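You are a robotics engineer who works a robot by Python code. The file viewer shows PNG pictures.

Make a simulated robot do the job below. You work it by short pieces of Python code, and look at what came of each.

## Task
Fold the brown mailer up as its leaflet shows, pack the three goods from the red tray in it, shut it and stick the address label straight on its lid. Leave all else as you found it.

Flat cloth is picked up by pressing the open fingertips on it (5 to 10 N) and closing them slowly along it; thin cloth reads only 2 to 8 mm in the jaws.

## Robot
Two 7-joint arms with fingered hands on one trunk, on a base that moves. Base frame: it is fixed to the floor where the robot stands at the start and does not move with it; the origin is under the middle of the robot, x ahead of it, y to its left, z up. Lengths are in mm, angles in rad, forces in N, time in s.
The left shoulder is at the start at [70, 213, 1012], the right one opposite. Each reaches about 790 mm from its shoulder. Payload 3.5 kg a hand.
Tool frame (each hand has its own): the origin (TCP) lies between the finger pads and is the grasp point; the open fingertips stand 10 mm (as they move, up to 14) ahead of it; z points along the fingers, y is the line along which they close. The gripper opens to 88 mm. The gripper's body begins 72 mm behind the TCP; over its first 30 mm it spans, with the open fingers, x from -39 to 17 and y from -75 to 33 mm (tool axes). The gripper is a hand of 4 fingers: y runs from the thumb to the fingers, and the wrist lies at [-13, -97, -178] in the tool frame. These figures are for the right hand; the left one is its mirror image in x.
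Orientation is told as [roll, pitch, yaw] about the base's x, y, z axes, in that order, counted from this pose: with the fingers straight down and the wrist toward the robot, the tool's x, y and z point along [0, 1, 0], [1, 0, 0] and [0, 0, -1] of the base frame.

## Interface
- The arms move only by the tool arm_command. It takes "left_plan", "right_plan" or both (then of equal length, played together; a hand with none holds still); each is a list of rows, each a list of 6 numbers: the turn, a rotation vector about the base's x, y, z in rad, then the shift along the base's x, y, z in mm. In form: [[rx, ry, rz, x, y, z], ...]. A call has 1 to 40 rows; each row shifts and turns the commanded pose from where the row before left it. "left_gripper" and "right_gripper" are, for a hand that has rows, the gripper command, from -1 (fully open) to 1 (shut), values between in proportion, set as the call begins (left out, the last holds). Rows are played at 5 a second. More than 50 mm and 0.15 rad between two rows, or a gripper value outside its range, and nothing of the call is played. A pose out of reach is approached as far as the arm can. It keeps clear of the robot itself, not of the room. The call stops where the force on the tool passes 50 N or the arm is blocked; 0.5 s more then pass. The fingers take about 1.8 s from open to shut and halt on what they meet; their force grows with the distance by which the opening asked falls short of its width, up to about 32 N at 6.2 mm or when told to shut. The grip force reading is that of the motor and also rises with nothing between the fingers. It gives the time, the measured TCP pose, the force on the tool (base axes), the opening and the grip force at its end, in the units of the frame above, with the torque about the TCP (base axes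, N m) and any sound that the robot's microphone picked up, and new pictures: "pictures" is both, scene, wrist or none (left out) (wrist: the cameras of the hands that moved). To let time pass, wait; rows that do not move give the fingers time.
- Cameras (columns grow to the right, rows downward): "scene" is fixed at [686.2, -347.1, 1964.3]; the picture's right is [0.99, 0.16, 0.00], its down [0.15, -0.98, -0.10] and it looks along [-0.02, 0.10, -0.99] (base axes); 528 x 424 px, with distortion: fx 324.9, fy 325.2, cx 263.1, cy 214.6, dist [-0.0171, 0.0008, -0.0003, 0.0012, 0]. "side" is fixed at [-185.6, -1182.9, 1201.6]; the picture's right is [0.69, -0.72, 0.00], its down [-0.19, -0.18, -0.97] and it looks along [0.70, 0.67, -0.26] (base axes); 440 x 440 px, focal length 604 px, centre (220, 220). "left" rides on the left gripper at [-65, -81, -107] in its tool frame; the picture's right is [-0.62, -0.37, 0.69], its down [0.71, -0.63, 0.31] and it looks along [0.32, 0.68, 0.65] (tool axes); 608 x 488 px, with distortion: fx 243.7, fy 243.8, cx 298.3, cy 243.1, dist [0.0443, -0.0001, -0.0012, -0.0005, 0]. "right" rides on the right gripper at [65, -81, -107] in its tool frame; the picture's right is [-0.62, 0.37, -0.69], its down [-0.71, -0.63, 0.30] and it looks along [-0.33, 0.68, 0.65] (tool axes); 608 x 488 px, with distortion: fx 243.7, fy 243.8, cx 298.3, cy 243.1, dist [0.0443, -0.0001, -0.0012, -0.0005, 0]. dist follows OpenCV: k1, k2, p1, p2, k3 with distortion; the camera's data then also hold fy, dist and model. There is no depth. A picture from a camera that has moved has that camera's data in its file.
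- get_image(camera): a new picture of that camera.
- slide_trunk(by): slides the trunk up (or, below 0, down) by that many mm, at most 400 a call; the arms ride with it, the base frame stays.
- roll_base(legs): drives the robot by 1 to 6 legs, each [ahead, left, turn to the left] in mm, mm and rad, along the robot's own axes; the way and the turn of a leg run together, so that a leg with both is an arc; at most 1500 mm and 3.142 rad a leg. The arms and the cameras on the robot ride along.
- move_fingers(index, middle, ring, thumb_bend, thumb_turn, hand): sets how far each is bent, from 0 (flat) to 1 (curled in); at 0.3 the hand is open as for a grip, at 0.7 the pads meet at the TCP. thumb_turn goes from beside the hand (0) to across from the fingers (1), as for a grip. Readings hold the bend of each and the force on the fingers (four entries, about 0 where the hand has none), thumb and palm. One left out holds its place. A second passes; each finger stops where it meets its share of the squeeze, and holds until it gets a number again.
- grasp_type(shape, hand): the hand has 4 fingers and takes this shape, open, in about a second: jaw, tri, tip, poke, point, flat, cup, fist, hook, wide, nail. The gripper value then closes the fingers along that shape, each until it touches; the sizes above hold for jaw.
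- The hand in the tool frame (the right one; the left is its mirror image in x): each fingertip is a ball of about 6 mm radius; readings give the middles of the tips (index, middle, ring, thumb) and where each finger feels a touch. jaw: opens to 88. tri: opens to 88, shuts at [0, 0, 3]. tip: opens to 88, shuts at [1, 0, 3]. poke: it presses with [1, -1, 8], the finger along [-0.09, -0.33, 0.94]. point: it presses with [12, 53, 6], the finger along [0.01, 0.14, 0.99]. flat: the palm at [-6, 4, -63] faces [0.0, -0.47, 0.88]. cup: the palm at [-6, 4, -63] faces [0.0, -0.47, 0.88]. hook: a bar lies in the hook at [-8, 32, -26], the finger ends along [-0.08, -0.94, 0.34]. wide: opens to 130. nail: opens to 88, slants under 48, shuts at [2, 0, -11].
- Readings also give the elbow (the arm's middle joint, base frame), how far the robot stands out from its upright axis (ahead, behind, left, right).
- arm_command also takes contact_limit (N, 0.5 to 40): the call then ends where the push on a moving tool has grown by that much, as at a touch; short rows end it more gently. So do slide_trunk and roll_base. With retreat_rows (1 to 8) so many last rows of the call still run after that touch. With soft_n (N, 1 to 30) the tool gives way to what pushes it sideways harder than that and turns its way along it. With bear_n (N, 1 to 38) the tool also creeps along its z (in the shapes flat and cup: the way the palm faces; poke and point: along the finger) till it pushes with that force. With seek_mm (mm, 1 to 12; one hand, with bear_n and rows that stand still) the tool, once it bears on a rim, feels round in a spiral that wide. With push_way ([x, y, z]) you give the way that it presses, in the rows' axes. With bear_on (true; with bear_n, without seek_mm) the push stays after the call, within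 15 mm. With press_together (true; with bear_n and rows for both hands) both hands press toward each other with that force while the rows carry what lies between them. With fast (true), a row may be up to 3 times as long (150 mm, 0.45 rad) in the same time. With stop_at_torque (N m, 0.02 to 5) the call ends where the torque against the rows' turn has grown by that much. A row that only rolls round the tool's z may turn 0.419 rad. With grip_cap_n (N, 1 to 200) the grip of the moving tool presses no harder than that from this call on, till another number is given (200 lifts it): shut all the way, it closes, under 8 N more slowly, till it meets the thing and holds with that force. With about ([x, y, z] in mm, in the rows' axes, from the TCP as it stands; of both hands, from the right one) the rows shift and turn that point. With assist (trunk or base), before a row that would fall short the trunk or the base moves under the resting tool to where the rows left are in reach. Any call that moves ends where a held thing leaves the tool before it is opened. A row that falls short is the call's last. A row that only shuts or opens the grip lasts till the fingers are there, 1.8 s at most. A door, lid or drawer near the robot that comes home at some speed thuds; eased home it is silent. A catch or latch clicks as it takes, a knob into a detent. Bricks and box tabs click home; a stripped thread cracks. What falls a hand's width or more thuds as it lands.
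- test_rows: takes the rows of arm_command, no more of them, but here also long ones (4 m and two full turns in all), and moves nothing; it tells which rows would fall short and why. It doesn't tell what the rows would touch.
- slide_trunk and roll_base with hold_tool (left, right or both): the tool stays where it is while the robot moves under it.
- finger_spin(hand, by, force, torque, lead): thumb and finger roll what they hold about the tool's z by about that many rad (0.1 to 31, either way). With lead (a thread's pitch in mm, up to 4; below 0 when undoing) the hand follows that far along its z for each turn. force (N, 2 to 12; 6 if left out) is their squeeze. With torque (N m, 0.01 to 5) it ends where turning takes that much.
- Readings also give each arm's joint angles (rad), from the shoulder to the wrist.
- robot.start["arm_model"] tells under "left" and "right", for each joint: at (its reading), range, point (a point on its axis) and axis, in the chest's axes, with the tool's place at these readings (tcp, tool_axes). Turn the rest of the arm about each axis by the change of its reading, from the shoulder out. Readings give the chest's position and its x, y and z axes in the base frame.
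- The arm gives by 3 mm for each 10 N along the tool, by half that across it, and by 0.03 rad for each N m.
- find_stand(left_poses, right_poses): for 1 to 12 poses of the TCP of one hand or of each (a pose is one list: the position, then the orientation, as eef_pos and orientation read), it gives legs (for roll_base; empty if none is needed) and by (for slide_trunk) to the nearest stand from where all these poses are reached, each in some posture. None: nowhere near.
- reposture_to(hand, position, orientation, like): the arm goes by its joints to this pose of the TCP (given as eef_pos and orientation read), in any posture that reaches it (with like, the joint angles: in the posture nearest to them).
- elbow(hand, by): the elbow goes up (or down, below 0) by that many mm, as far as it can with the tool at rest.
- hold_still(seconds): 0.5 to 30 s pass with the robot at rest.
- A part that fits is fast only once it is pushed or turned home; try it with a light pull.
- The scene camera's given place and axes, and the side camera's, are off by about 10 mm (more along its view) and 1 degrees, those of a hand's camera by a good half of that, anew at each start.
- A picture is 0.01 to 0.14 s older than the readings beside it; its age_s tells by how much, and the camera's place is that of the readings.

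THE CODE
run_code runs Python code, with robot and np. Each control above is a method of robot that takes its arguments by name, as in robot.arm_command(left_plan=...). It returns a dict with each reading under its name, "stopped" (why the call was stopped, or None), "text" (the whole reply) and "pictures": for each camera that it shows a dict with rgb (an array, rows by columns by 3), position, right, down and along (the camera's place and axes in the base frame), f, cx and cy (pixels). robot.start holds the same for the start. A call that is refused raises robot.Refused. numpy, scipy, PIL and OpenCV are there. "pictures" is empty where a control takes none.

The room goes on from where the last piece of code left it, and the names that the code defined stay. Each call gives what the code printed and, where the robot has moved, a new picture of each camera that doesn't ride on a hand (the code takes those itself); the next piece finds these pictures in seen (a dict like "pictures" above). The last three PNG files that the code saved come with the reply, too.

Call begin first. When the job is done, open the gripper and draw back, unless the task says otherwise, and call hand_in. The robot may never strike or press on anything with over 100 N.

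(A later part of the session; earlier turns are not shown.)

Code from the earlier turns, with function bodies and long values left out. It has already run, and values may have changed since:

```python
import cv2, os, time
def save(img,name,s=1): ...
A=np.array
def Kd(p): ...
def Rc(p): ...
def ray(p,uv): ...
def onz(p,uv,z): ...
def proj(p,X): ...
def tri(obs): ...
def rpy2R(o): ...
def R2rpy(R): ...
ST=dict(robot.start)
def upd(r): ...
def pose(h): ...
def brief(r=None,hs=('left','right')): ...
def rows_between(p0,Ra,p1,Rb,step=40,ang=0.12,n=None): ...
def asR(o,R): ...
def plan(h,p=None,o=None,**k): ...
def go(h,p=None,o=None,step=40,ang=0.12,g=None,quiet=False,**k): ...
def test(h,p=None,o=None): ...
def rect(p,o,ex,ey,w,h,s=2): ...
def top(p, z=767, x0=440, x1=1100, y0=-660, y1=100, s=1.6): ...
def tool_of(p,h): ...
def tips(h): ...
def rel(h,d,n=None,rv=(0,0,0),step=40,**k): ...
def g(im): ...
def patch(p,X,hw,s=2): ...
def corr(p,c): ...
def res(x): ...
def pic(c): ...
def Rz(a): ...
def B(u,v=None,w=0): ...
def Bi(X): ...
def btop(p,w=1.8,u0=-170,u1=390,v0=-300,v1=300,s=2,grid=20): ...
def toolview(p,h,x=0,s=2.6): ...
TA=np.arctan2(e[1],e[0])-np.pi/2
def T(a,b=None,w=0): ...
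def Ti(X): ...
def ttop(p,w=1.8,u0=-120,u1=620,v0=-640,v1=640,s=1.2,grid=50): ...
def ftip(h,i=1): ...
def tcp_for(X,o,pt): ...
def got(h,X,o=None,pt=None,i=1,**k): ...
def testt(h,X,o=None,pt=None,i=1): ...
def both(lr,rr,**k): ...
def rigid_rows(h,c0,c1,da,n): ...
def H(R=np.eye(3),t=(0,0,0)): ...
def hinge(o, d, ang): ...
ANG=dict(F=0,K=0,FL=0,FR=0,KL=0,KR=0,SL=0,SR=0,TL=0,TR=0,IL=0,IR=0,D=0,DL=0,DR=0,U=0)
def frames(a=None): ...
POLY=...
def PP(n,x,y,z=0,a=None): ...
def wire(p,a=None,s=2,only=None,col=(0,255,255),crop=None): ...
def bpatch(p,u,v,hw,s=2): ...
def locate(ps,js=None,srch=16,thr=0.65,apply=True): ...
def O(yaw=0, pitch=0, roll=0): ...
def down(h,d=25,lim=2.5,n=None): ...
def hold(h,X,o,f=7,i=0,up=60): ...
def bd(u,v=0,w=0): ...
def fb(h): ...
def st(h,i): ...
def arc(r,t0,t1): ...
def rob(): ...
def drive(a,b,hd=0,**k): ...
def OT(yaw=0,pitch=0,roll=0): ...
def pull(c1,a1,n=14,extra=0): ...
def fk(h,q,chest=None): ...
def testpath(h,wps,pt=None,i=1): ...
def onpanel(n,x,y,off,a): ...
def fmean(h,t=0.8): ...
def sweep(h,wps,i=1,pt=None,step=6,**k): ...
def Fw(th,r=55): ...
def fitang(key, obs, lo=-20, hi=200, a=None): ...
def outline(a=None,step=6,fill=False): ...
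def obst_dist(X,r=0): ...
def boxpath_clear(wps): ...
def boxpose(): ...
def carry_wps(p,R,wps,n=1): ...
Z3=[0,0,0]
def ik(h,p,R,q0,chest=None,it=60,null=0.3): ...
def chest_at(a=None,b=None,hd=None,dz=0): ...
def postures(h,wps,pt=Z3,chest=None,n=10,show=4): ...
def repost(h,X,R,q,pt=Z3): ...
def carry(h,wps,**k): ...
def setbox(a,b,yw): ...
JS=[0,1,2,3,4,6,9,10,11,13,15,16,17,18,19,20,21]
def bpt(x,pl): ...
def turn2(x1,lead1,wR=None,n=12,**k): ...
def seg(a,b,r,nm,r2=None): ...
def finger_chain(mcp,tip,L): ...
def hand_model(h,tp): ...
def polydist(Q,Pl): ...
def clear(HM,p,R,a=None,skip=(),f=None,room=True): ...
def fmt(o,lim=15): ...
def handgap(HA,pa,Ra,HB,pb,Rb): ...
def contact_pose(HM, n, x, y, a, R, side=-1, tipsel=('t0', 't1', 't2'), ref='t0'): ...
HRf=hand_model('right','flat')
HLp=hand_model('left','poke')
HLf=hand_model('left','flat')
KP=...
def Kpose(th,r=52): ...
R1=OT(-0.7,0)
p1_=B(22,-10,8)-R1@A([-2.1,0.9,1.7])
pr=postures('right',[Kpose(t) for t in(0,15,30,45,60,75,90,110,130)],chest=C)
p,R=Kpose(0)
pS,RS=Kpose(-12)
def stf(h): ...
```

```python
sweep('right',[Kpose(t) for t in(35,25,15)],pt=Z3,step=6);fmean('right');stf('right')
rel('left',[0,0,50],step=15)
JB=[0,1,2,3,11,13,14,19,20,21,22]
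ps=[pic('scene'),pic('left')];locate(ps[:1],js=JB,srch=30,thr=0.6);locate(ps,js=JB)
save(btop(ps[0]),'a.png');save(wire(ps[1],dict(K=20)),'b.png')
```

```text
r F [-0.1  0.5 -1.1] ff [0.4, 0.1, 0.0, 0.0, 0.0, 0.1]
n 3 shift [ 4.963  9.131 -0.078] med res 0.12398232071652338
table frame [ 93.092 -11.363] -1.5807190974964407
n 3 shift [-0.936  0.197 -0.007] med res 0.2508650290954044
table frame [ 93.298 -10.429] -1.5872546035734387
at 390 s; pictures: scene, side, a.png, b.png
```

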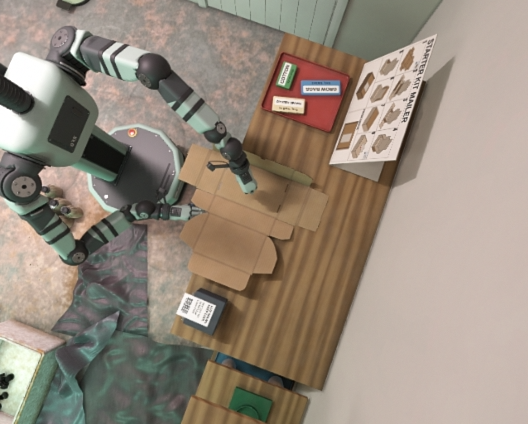

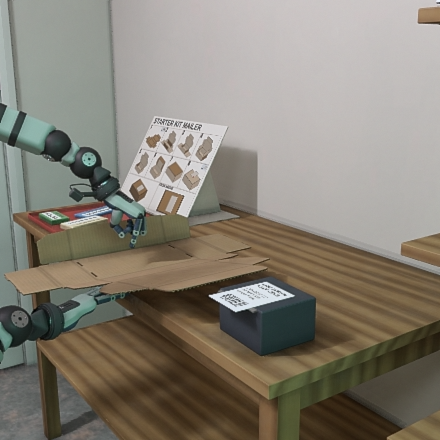

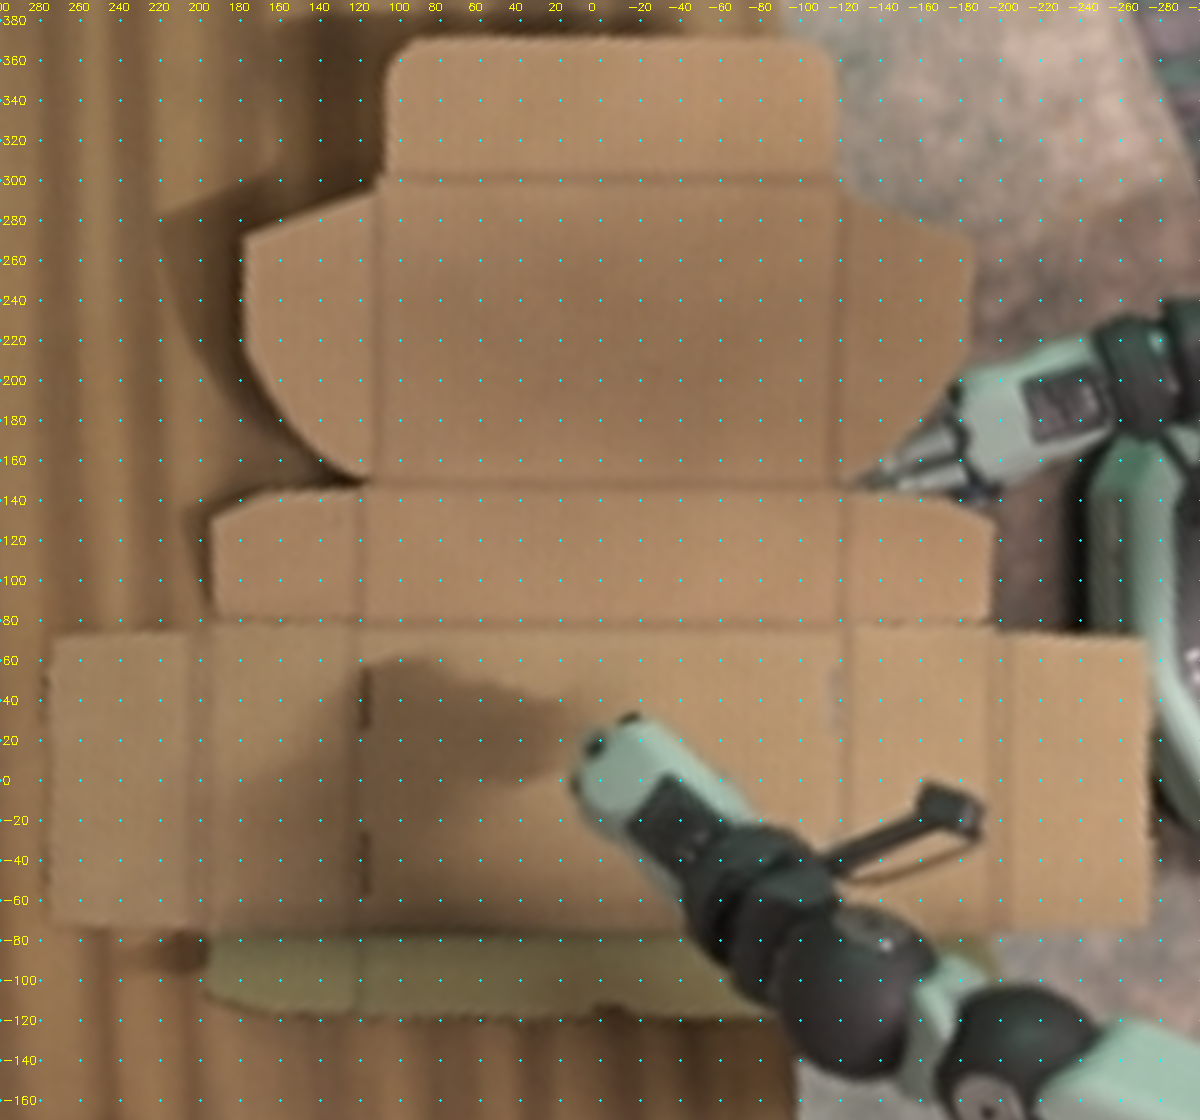

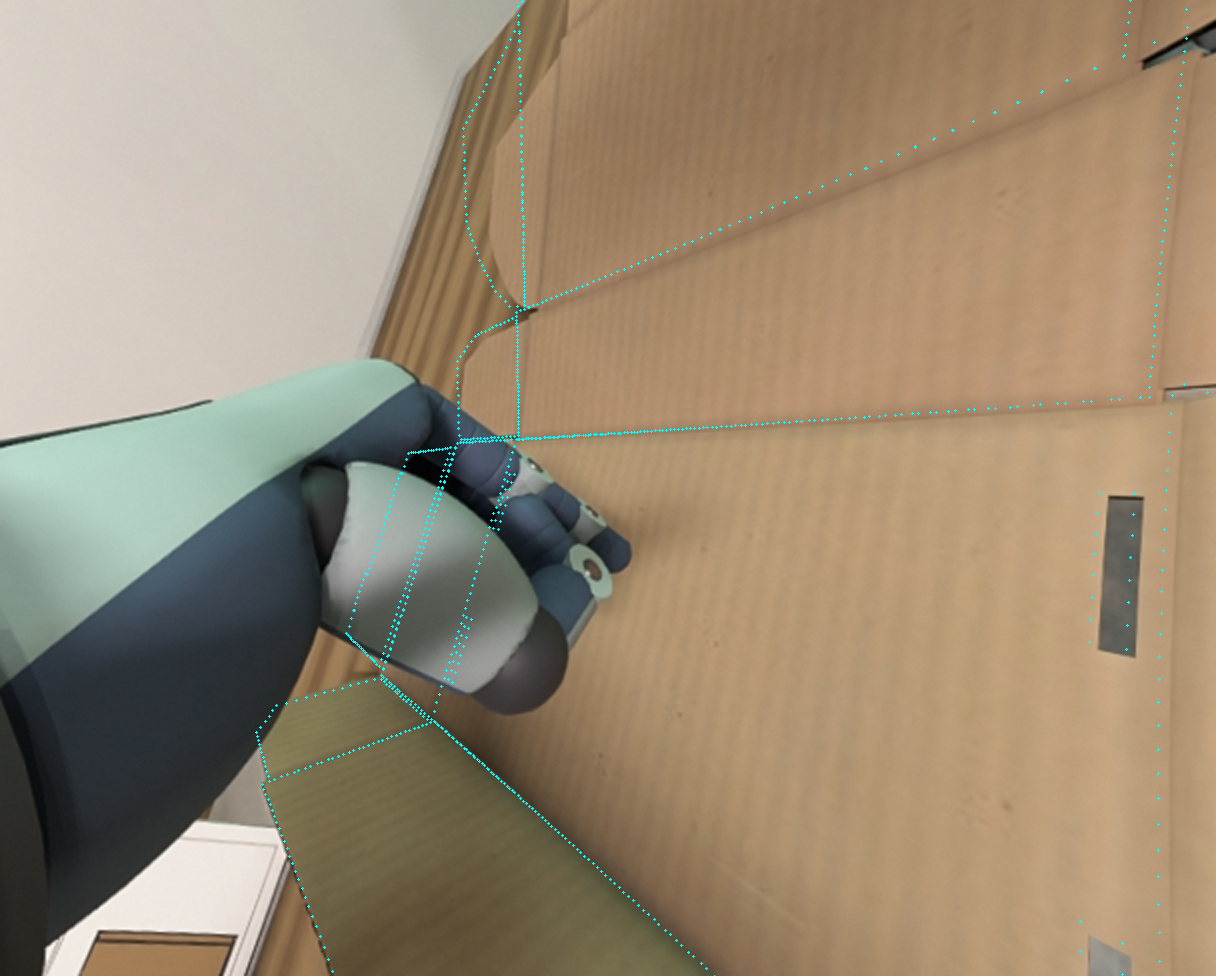

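```python
locate(ps,js=[0,1,2,3,11,13,19,21],thr=0.5)
KP.update({15:(0.06,-0.72,0.28,-114),20:(0.08,-0.68,0.35,-110),30:(0.12,-0.62,0.55,-100),45:(0.25,-0.55,0.7,-88),60:(0.22,-0.5,0.8,-80),75:(0.12,-0.42,0.85,-75),90:(0,-0.35,0.85,-75),110:(0,-0.3,0.85,-75),130:(0,-0.3,0.85,-75)})
R1=OT(-0.75,0);p1_=B(20,-65,8)-R1@A([-2.1,0.9,1.7])
for th in (15,20,30,45,60,75,90):
    p,R=Kpose(th);a=dict(K=th)
    print(th,fmt(clear(HRf,p,R,a,skip=('t0','t1','t2')),8),'|',fmt({'table':clear(HRf,p,R,a)['table']}),'| L1',fmt(clear(HLp,p1_,R1,a,skip=('t0',)),25),handgap(HLp,p1_,R1,HRf,p,R))
hold('left',B(20,-65,2),R1,f=22,up=45)
for ths in([17,20,25,30,37,45],[52,60,68]):
    sweep('right',[Kpose(t) for t in ths],pt=Z3,step=5);fmean('right');print(ths[-1],end=' ');stf('right');st('left',0)
save(wire(pic('left'),dict(K=68)),'a.png')
```

```text
n 5 shift [-0.095  0.034 -0.001] med res 0.2846737715429839
table frame [ 93.333 -10.334] -1.5881246007892589
15 KR:1(f0) K:2(f1) D:3(f1) DR:3(f1) | table:6(t1) | L1 base:7(f0) table:9(f0) (104, np.str_('f0'), np.str_('t0'))
20 KR:1(f0) K:1(f0) D:4(f1) DR:4(f1) | table:9(t2) | L1 base:7(f0) table:9(f0) (101, np.str_('f0'), np.str_('t0'))
30 K:2(f0) KR:4(f0) D:6(f1) |  | L1 base:7(f0) table:9(f0) (92, np.str_('f0'), np.str_('t0'))
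45 K:3(f0) KR:7(t3) |  | L1 base:7(f0) table:9(f0) (80, np.str_('f0'), np.str_('t0'))
60 K:5(f0) |  | L1 base:7(f0) table:9(f0) (67, np.str_('f0'), np.str_('t0'))
75 K:7(f0) |  | L1 base:7(f0) table:9(f0) (53, np.str_('f0'), np.str_('t0'))
90  |  | L1 base:7(f0) table:9(f0) (41, np.str_('f0'), np.str_('t0'))
left holds [ 21.826 -65.239   9.956] [1.3, 0.3, 22.6] None
45 r F [ 2.3  0.5 -4.5] ff [5.1, 0.0, 0.0, 0.0, 0.0, 0.1]
l tip [ 20.7 -65.    9.8] F [-3.9 -5.8 22.4] ff [22.8, 0.0, 0.1, 0.0, 0.1, 0.0] touch [ 3.1 -0.5 -7.4] 
68 r F [ 3.9 -1.8 -2.9] ff [5.1, 0.1, 0.0, 0.1, 0.0, 0.0]
l tip [ 20.  -64.    9.2] F [-5.1 -3.8 22.3] ff [22.1, 0.1, 0.0, 0.0, 0.0, 0.0] touch [ 4.2  0.6 -6.9]
at 402 s; pictures: scene, side, a.png
```

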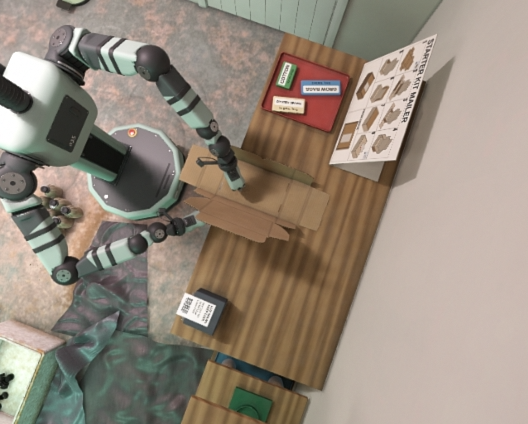

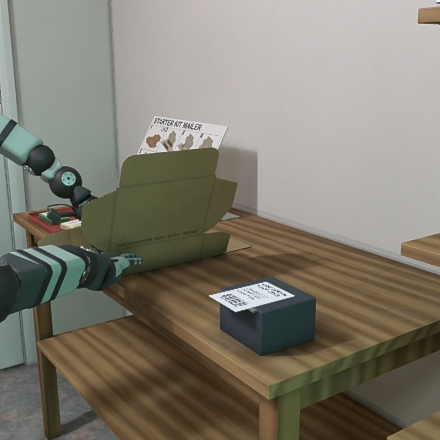

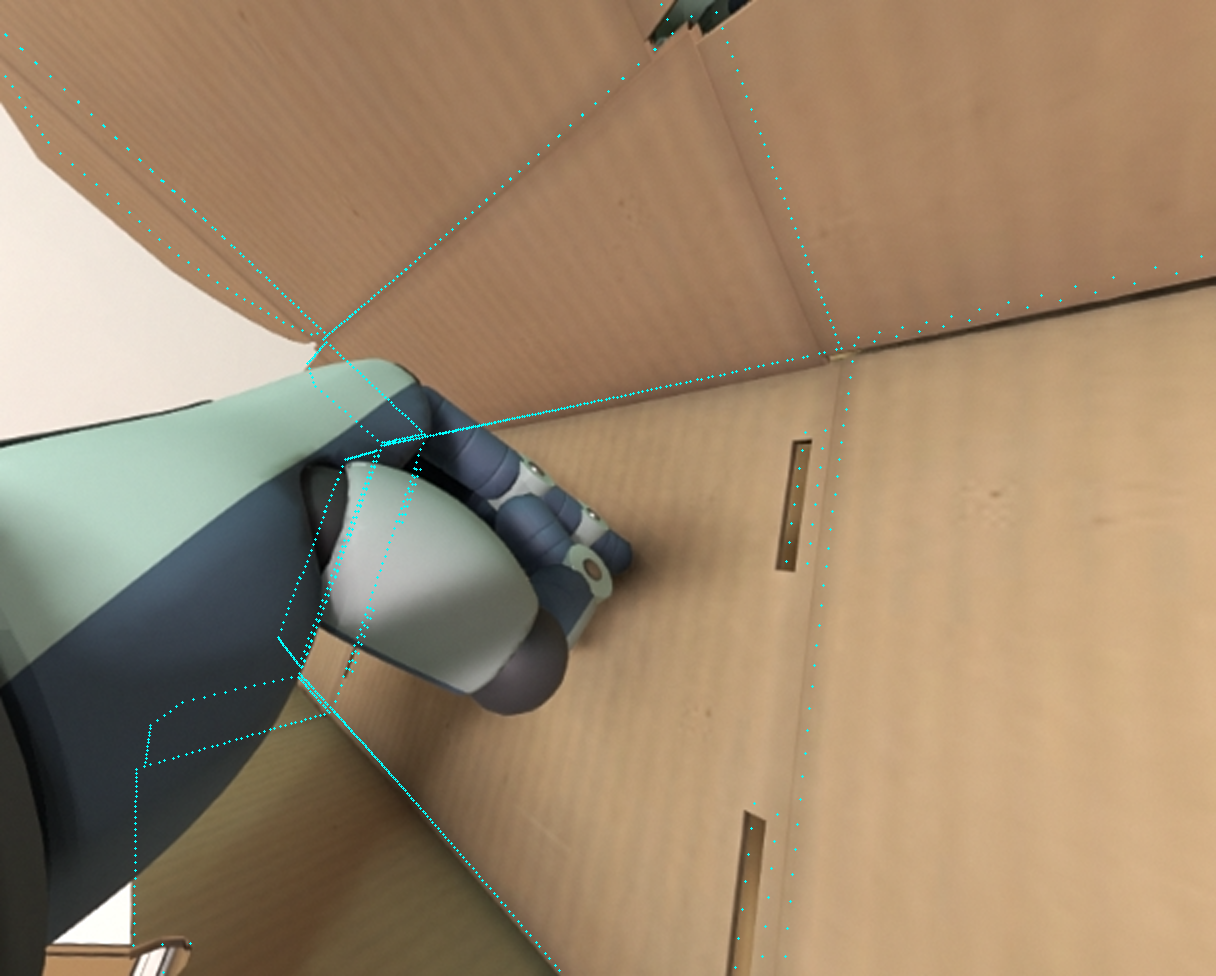

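```python
sweep('right',[Kpose(t) for t in(75,82,88)],pt=Z3,step=5);fmean('right');stf('right');st('left',0)
pa=pic('side')
sweep('right',[Kpose(t) for t in(75,60,50,40)],pt=Z3,step=6);fmean('right');stf('right')
rel('left',[0,0,20],step=10);got('left',B(-10,-150,130),OT(-0.3,0),i=0)
ps=[pic('scene'),pic('left')];locate(ps,js=[0,1,2,3,11,13,19,21],thr=0.55)
save(btop(ps[0]),'a.png');save(wire(ps[1],dict(K=50)),'b.png');save(np.concatenate([wire(pa,dict(K=88)),wire(pic('side'),dict(K=50))],1),'c.png')
```

```text
r F [ 3.7 -1.1 -0.3] ff [3.9, 0.0, 0.0, 0.0, 0.0, 0.0]
l tip [ 20.  -63.8   9.2] F [-5.3 -2.9 21.7] ff [21.6, 0.0, 0.0, 0.0, 0.0, 0.0] touch [ 4.5  1.  -6.8] 
r F [-0.1  0.2  0.4] ff [0.1, 0.0, 0.0, 0.0, 0.0, 0.0]
left pos [480.3, -95.4, 892.9] ori [0.007, -0.002, -0.506] F [-0.1, 0.1, -0.6] w 0.2 gf 0.1 ff [0.0, 0.0, 0.1, 0.0, 0.0, 0.0]
n 7 shift [0.82  6.58  0.011] med res 0.5066234666060723
table frame [ 99.898 -11.269] -1.5768118706414485
at 410 s; pictures: scene, side, a.png, b.png, c.png
```

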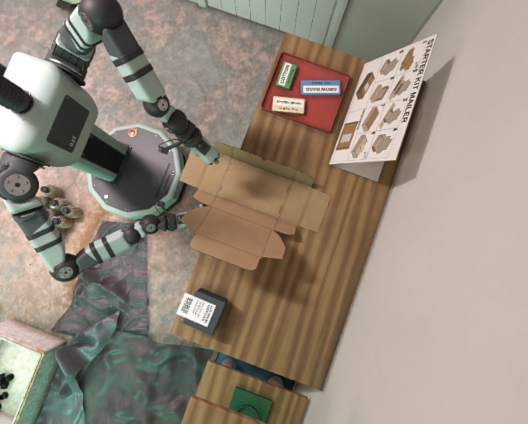

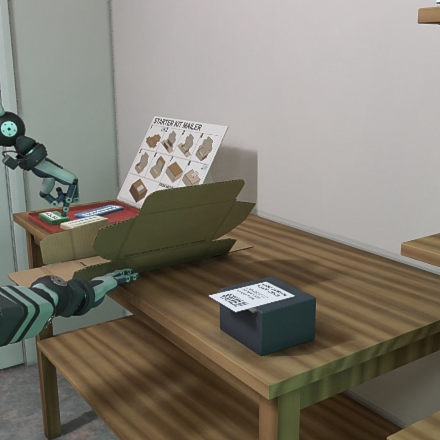

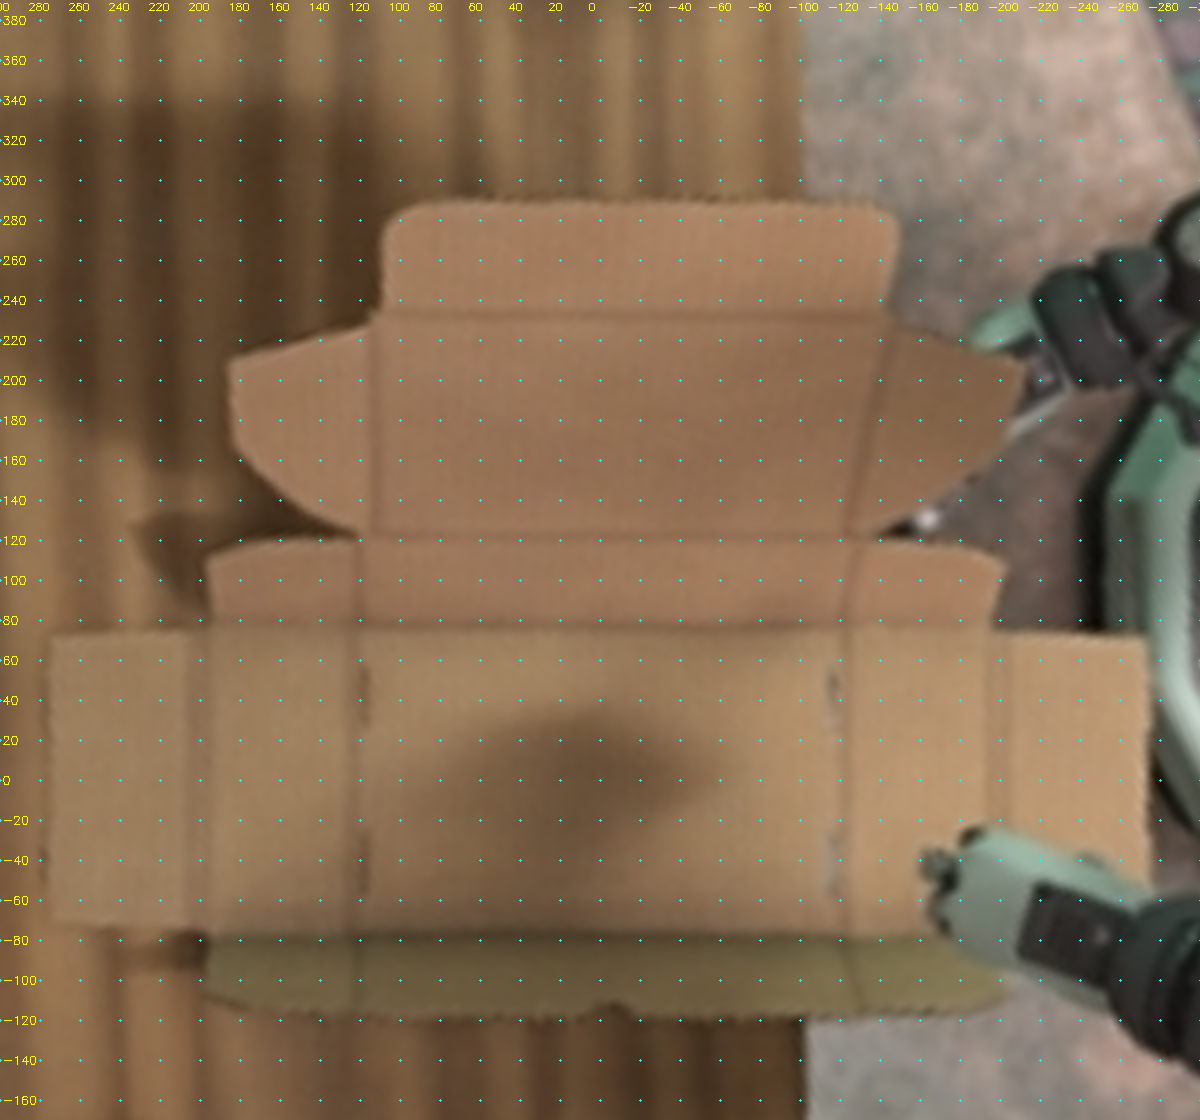

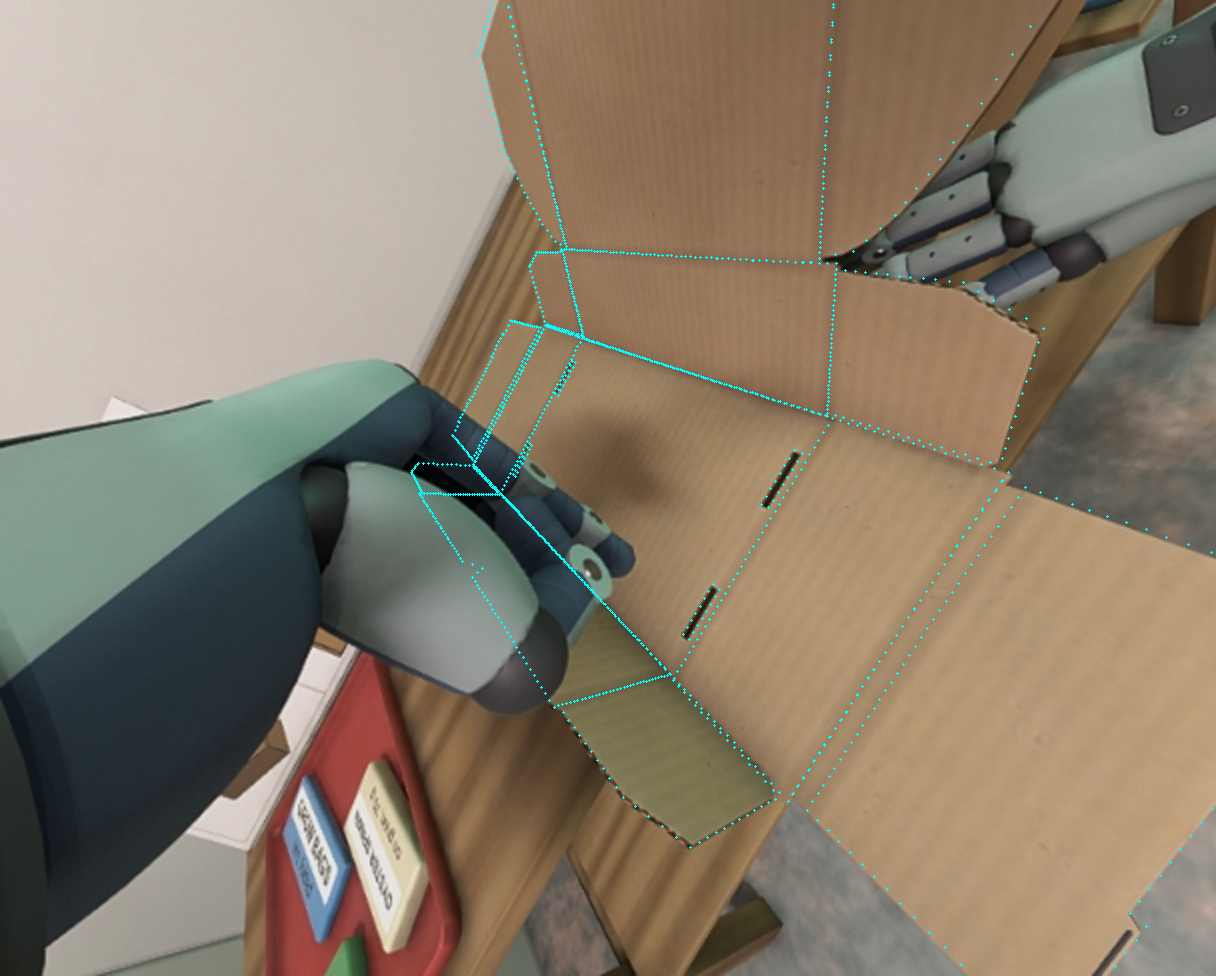

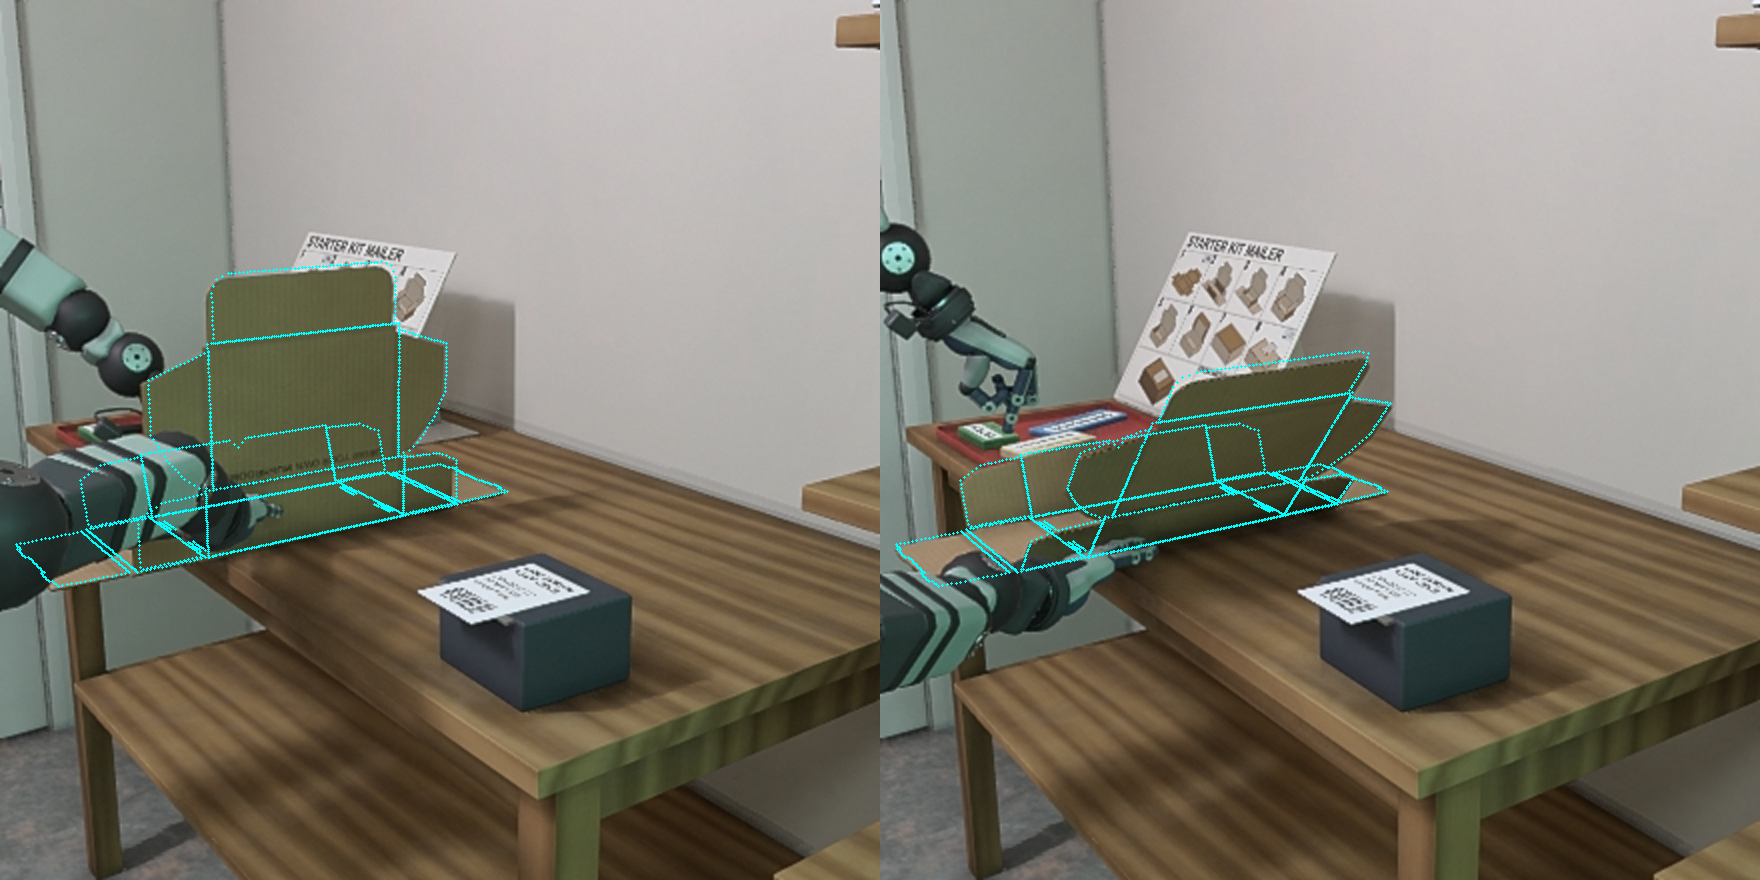

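```python
ANG['K']=50
upd(robot.grasp_type(shape='flat',hand='left'))
for yw,pi_,u,v in[(-0.1,-0.2,-35,-70),(0,-0.25,-35,-75),(0.0,-0.15,-40,-75),(-0.05,-0.3,-38,-70)]:
    R2=OT(yw,pi_);p2_=B(u,v,8)-R2@A([9.3,89.3,-16])
    for th in(128,135):
        p,R=Kpose(th);a=dict(K=th,D=6,U=1)
        print(yw,pi_,u,v,th,fmt(clear(HLf,p2_,R2,a,skip=('t0','t1','t2')),25),handgap(HLf,p2_,R2,HRf,p,R))
```

```text
-0.1 -0.2 -35 -70 128 base:6(f1) table:8(f1) SR:14(t3) FR:19(palm) F:19(f2) (55, np.str_('t3'), np.str_('t3'))
-0.1 -0.2 -35 -70 135 base:6(f1) table:8(f1) SR:14(t3) DR:16(palm) FR:19(palm) F:19(f2) (49, np.str_('t3'), np.str_('t3'))
0 -0.25 -35 -75 128 base:5(f1) table:7(f1) SR:11(t3) F:20(f2) FR:23(f2) (52, np.str_('th'), np.str_('t3'))
0 -0.25 -35 -75 135 base:5(f1) table:7(f1) SR:11(t3) KR:17(th) DR:19(palm) F:20(f2) FR:23(f2) (46, np.str_('t3'), np.str_('t3'))
0.0 -0.15 -40 -75 128 base:6(f1) table:8(f1) SR:16(t3) F:16(f2) FR:20(f2) DR:23(palm) (54, np.str_('th'), np.str_('t3'))
0.0 -0.15 -40 -75 135 base:6(f1) table:8(f1) DR:9(palm) SR:16(t3) F:16(f2) FR:20(f2) KR:21(th) (48, np.str_('th'), np.str_('t3'))
-0.05 -0.3 -38 -70 128 base:4(f1) table:6(f1) SR:9(t3) F:16(f2) FR:17(palm) (58, np.str_('t3'), np.str_('t3'))
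-0.05 -0.3 -38 -70 135 base:4(f1) table:6(f1) SR:9(t3) F:16(f2) FR:17(palm) (52, np.str_('t3'), np.str_('t3'))
at 411 s; pictures: scene, side
```

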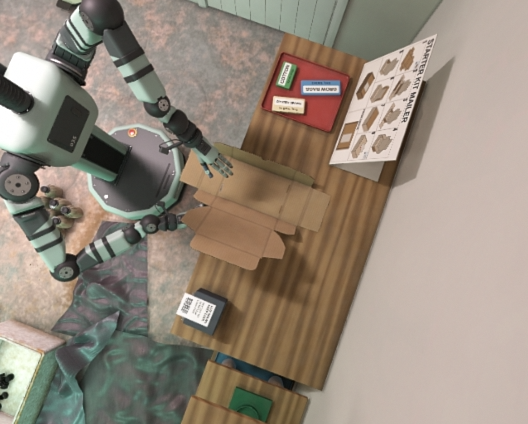

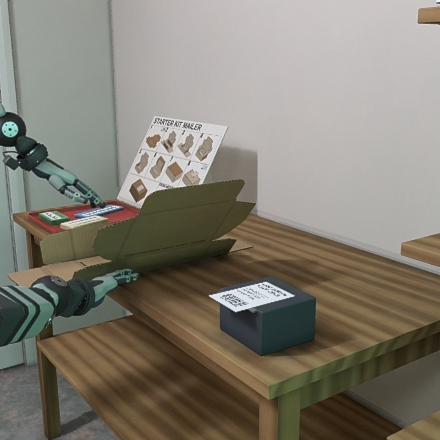

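```python
R2=OT(-0.08,-0.16)
if testpath('left',[(B(-35,-70,100),R2),(B(-35,-70,8),R2)],i=1):
    hold('left',B(-35,-70,2),R2,f=16,i=1,up=100);print(ST['left_finger forces'],Bi(tips('left')))
    for ths in([45,55,65,75,85,95],[103,110,116,122]):
        sweep('right',[Kpose(t) for t in ths],pt=Z3,step=5);fmean('right');print(ths[-1],end=' ');stf('right');st('left',1)
    pa=pic('side');pl_=pic('left')
    sweep('right',[Kpose(t) for t in(110,95,80,68)],pt=Z3,step=6);fmean('right');stf('right')
    pb=pic('side');pl2=pic('left')
    save(np.concatenate([wire(pa,dict(K=122)),wire(pb,dict(K=85))],1),'c.png')
    save(np.concatenate([wire(pl_,dict(K=122),s=1.4),wire(pl2,dict(K=85),s=1.4)],1),'b.png')
```

```text
left every row is in reach
left holds [-31.955 -66.549   7.471] [-2.1, -0.2, 10.5] None
[2.7, 5.6, 2.1, 0.0, 0.0, 0.0] [[ -13.837  -78.859    8.501]
 [ -31.955  -66.549    7.471]
 [ -51.161  -73.806    8.019]
 [   5.909 -117.003   17.351]]
95 r F [ 3.6  0.5 -2.3] ff [3.6, 0.0, 0.1, 0.1, 0.0, 0.1]
l tip [-33.9 -65.6   6.8] F [-0.6 -0.7 16.4] ff [2.0, 11.9, 2.1, 0.0, 0.1, 0.0] touch [ 0.5 -0.6 -2.7] 
122 r F [ 3.1 -0.7  1.2] ff [3.3, 0.0, 0.0, 0.0, 0.0, 0.0]
l tip [-33.6 -66.1   6.3] F [-0.2  0.6 14.6] ff [0.3, 14.2, 1.3, 0.0, 0.1, 0.0] touch [-0.  -0.2 -2.7] 
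r F [-0.4 -0.1  0.9] ff [0.0, 0.0, 0.1, 0.0, 0.1, 0.0]
at 428 s; pictures: scene, side, c.png, b.png
```

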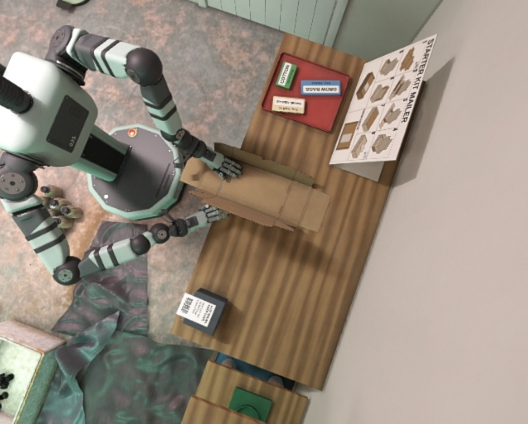

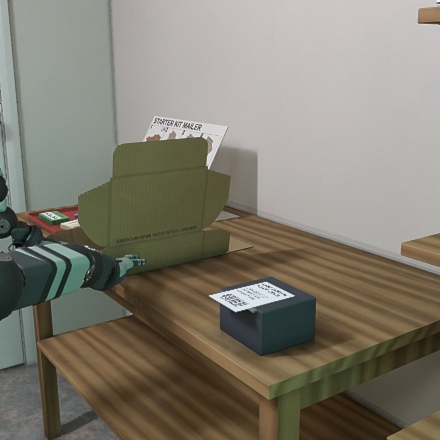

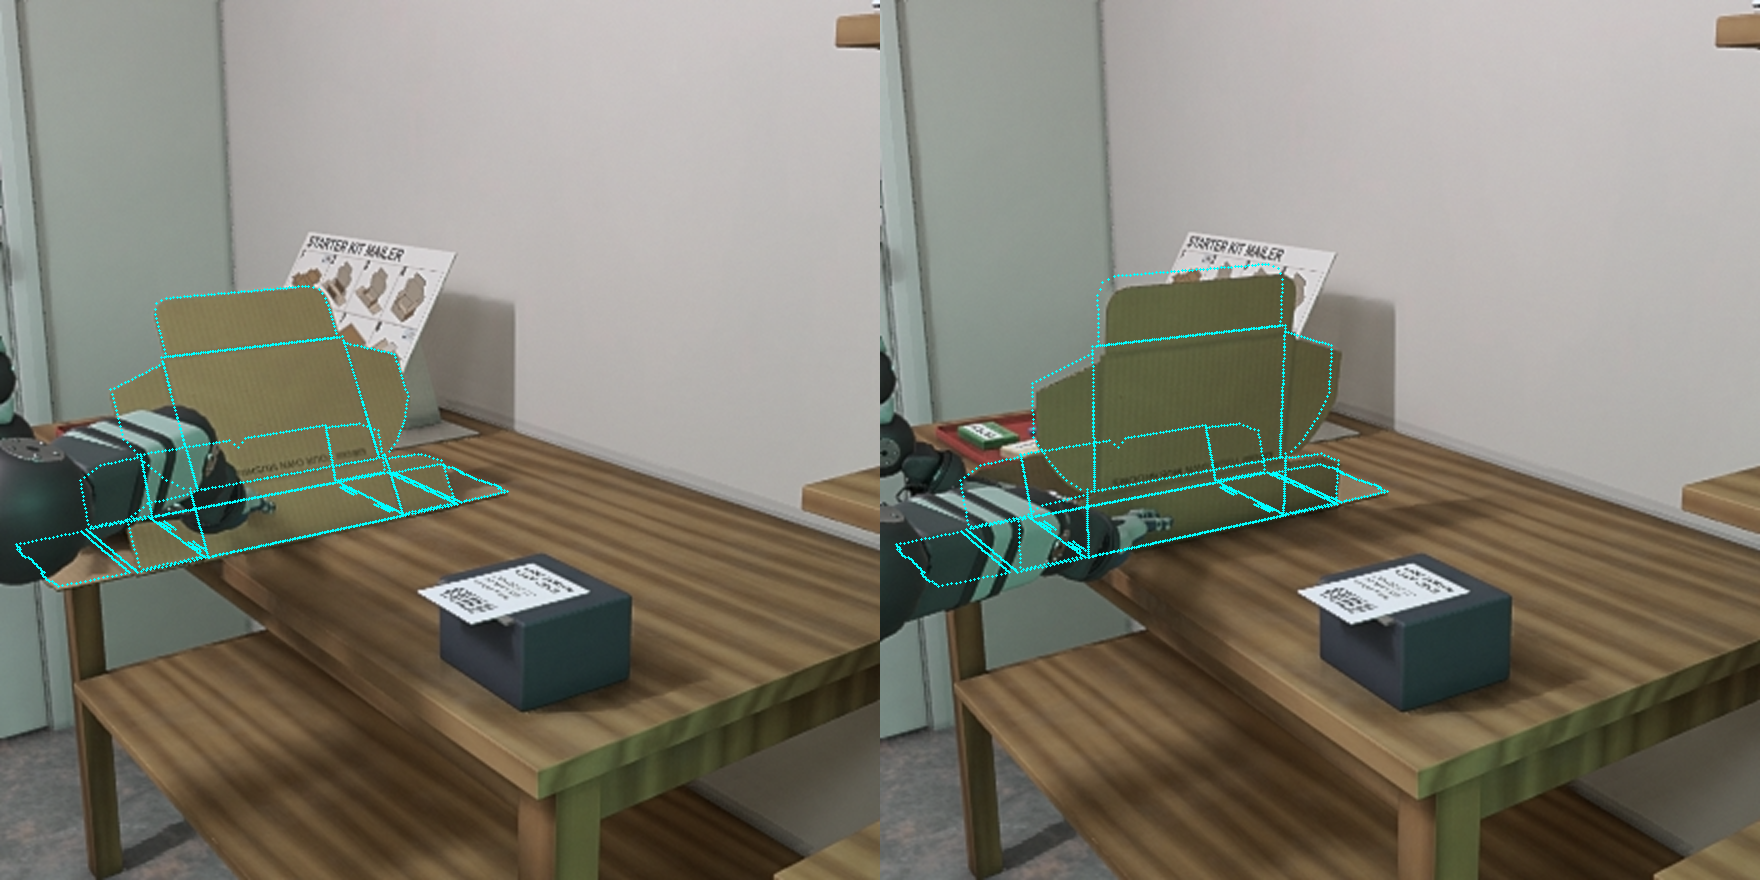

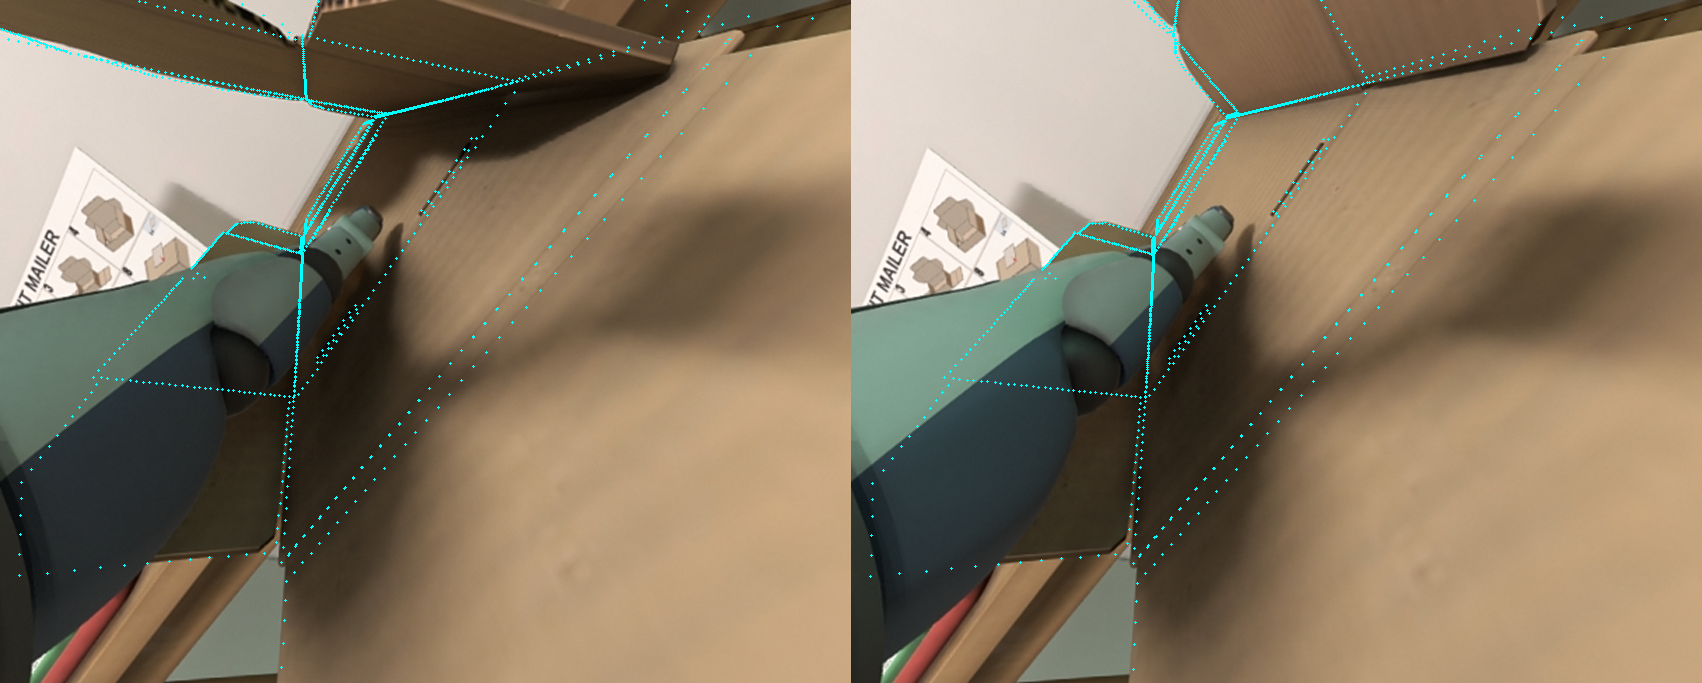

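```python
from scipy.ndimage import map_coordinates
def grads(p,sig=0.9):
    key='g%.1f'%sig
    if key not in p:
        a=cv2.GaussianBlur(np.log(p['rgb'].astype(np.float32)+15),(0,0),sig)
        p[key]=(cv2.Sobel(a,cv2.CV_32F,1,0,ksize=3)/8,cv2.Sobel(a,cv2.CV_32F,0,1,ksize=3)/8)
    return p[key]
EDG={}
for n,Pl in POLY.items():
    Pl=A(Pl,float);Q=[];D_=[]
    for i in range(len(Pl)):
        a,b=Pl[i],Pl[(i+1)%len(Pl)]
        if n!='base' and a[0]==0 and b[0]==0: continue
        m=max(1,int(np.linalg.norm(b-a)/3))
        for s in (np.arange(m)+.5)/m: Q.append(a+(b-a)*s);D_.append((b-a)/np.linalg.norm(b-a))
    EDG[n]=(A(Q),A(D_))
def escore(ps,panels,a=None,sig=0.9):
    f=frames(a);X=[];Y=[]
    for n in panels:
        Q,D_=EDG[n];X.append(Q@f[n][:3,:2].T+f[n][:3,3]);Y.append((Q+D_*0.5)@f[n][:3,:2].T+f[n][:3,3])
    X=np.concatenate(X);Y=np.concatenate(Y);tot=0
    for p in ps:
        c=(X-p['position'])@Rc(p);ok=(c[:,2]>10)&(np.hypot(c[:,0],c[:,1])<2*c[:,2])
        if ok.sum()<3: continue
        u=proj(p,X[ok]);t=proj(p,Y[ok])-u;t/=np.linalg.norm(t,axis=1)[:,None]+1e-9
        gx,gy=grads(p,sig);s=0
        for ch in range(3):
            s=s+(map_coordinates(gx[...,ch],u[:,::-1].T,order=1)*t[:,1]-map_coordinates(gy[...,ch],u[:,::-1].T,order=1)*t[:,0])**2
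        tot+=np.minimum(np.sqrt(s),0.12).sum()
    return tot
def afit(ps,key,panels,lo,hi,st_=0.5,set_=True,a=None):
    ts=np.arange(lo,hi+.01,st_);sc=A([escore(ps,panels,{**(a or {}),key:t}) for t in ts]);k=sc.argmax()
    print(key,ts[k],'score',round(sc[k],1),'median',round(np.median(sc),1))
    if set_: ANG[key]=float(ts[k])
    return ts[k]
LID=['K','D','U','DL','DR','KL']
afit([pa],'K',LID,100,140,set_=False)
afit([pb],'K',LID,70,100);afit([pic('scene')],'K',LID,70,100)
```

```text
K 123.0 score 36.6 median 22.5
K 79.0 score 42.6 median 23.9
K 86.0 score 42.3 median 26.4
at 428 s; pictures: none, as the robot has not moved
```

```python
p,R=Kpose(60);go('right',p+Rz(TA)@A([-60,-20,60]),OT(0.2,-0.3),quiet=True)
pr_=pic('right');afit([pr_],'K',LID,70,100);afit([pr_],'D',['D','U','DL','DR'],-15,15);afit([pr_],'KR',['KR'],-10,30)
save(wire(pr_),'a.png');save(wire(pic('scene'),s=6,crop=(170,120,350,260)),'b.png')
```

```text
K 79.0 score 35.9 median 14.3
D 0.0 score 25.2 median 6.9
KR 3.5 score 6.4 median 1.8
at 431 s; pictures: scene, side, a.png, b.png
```

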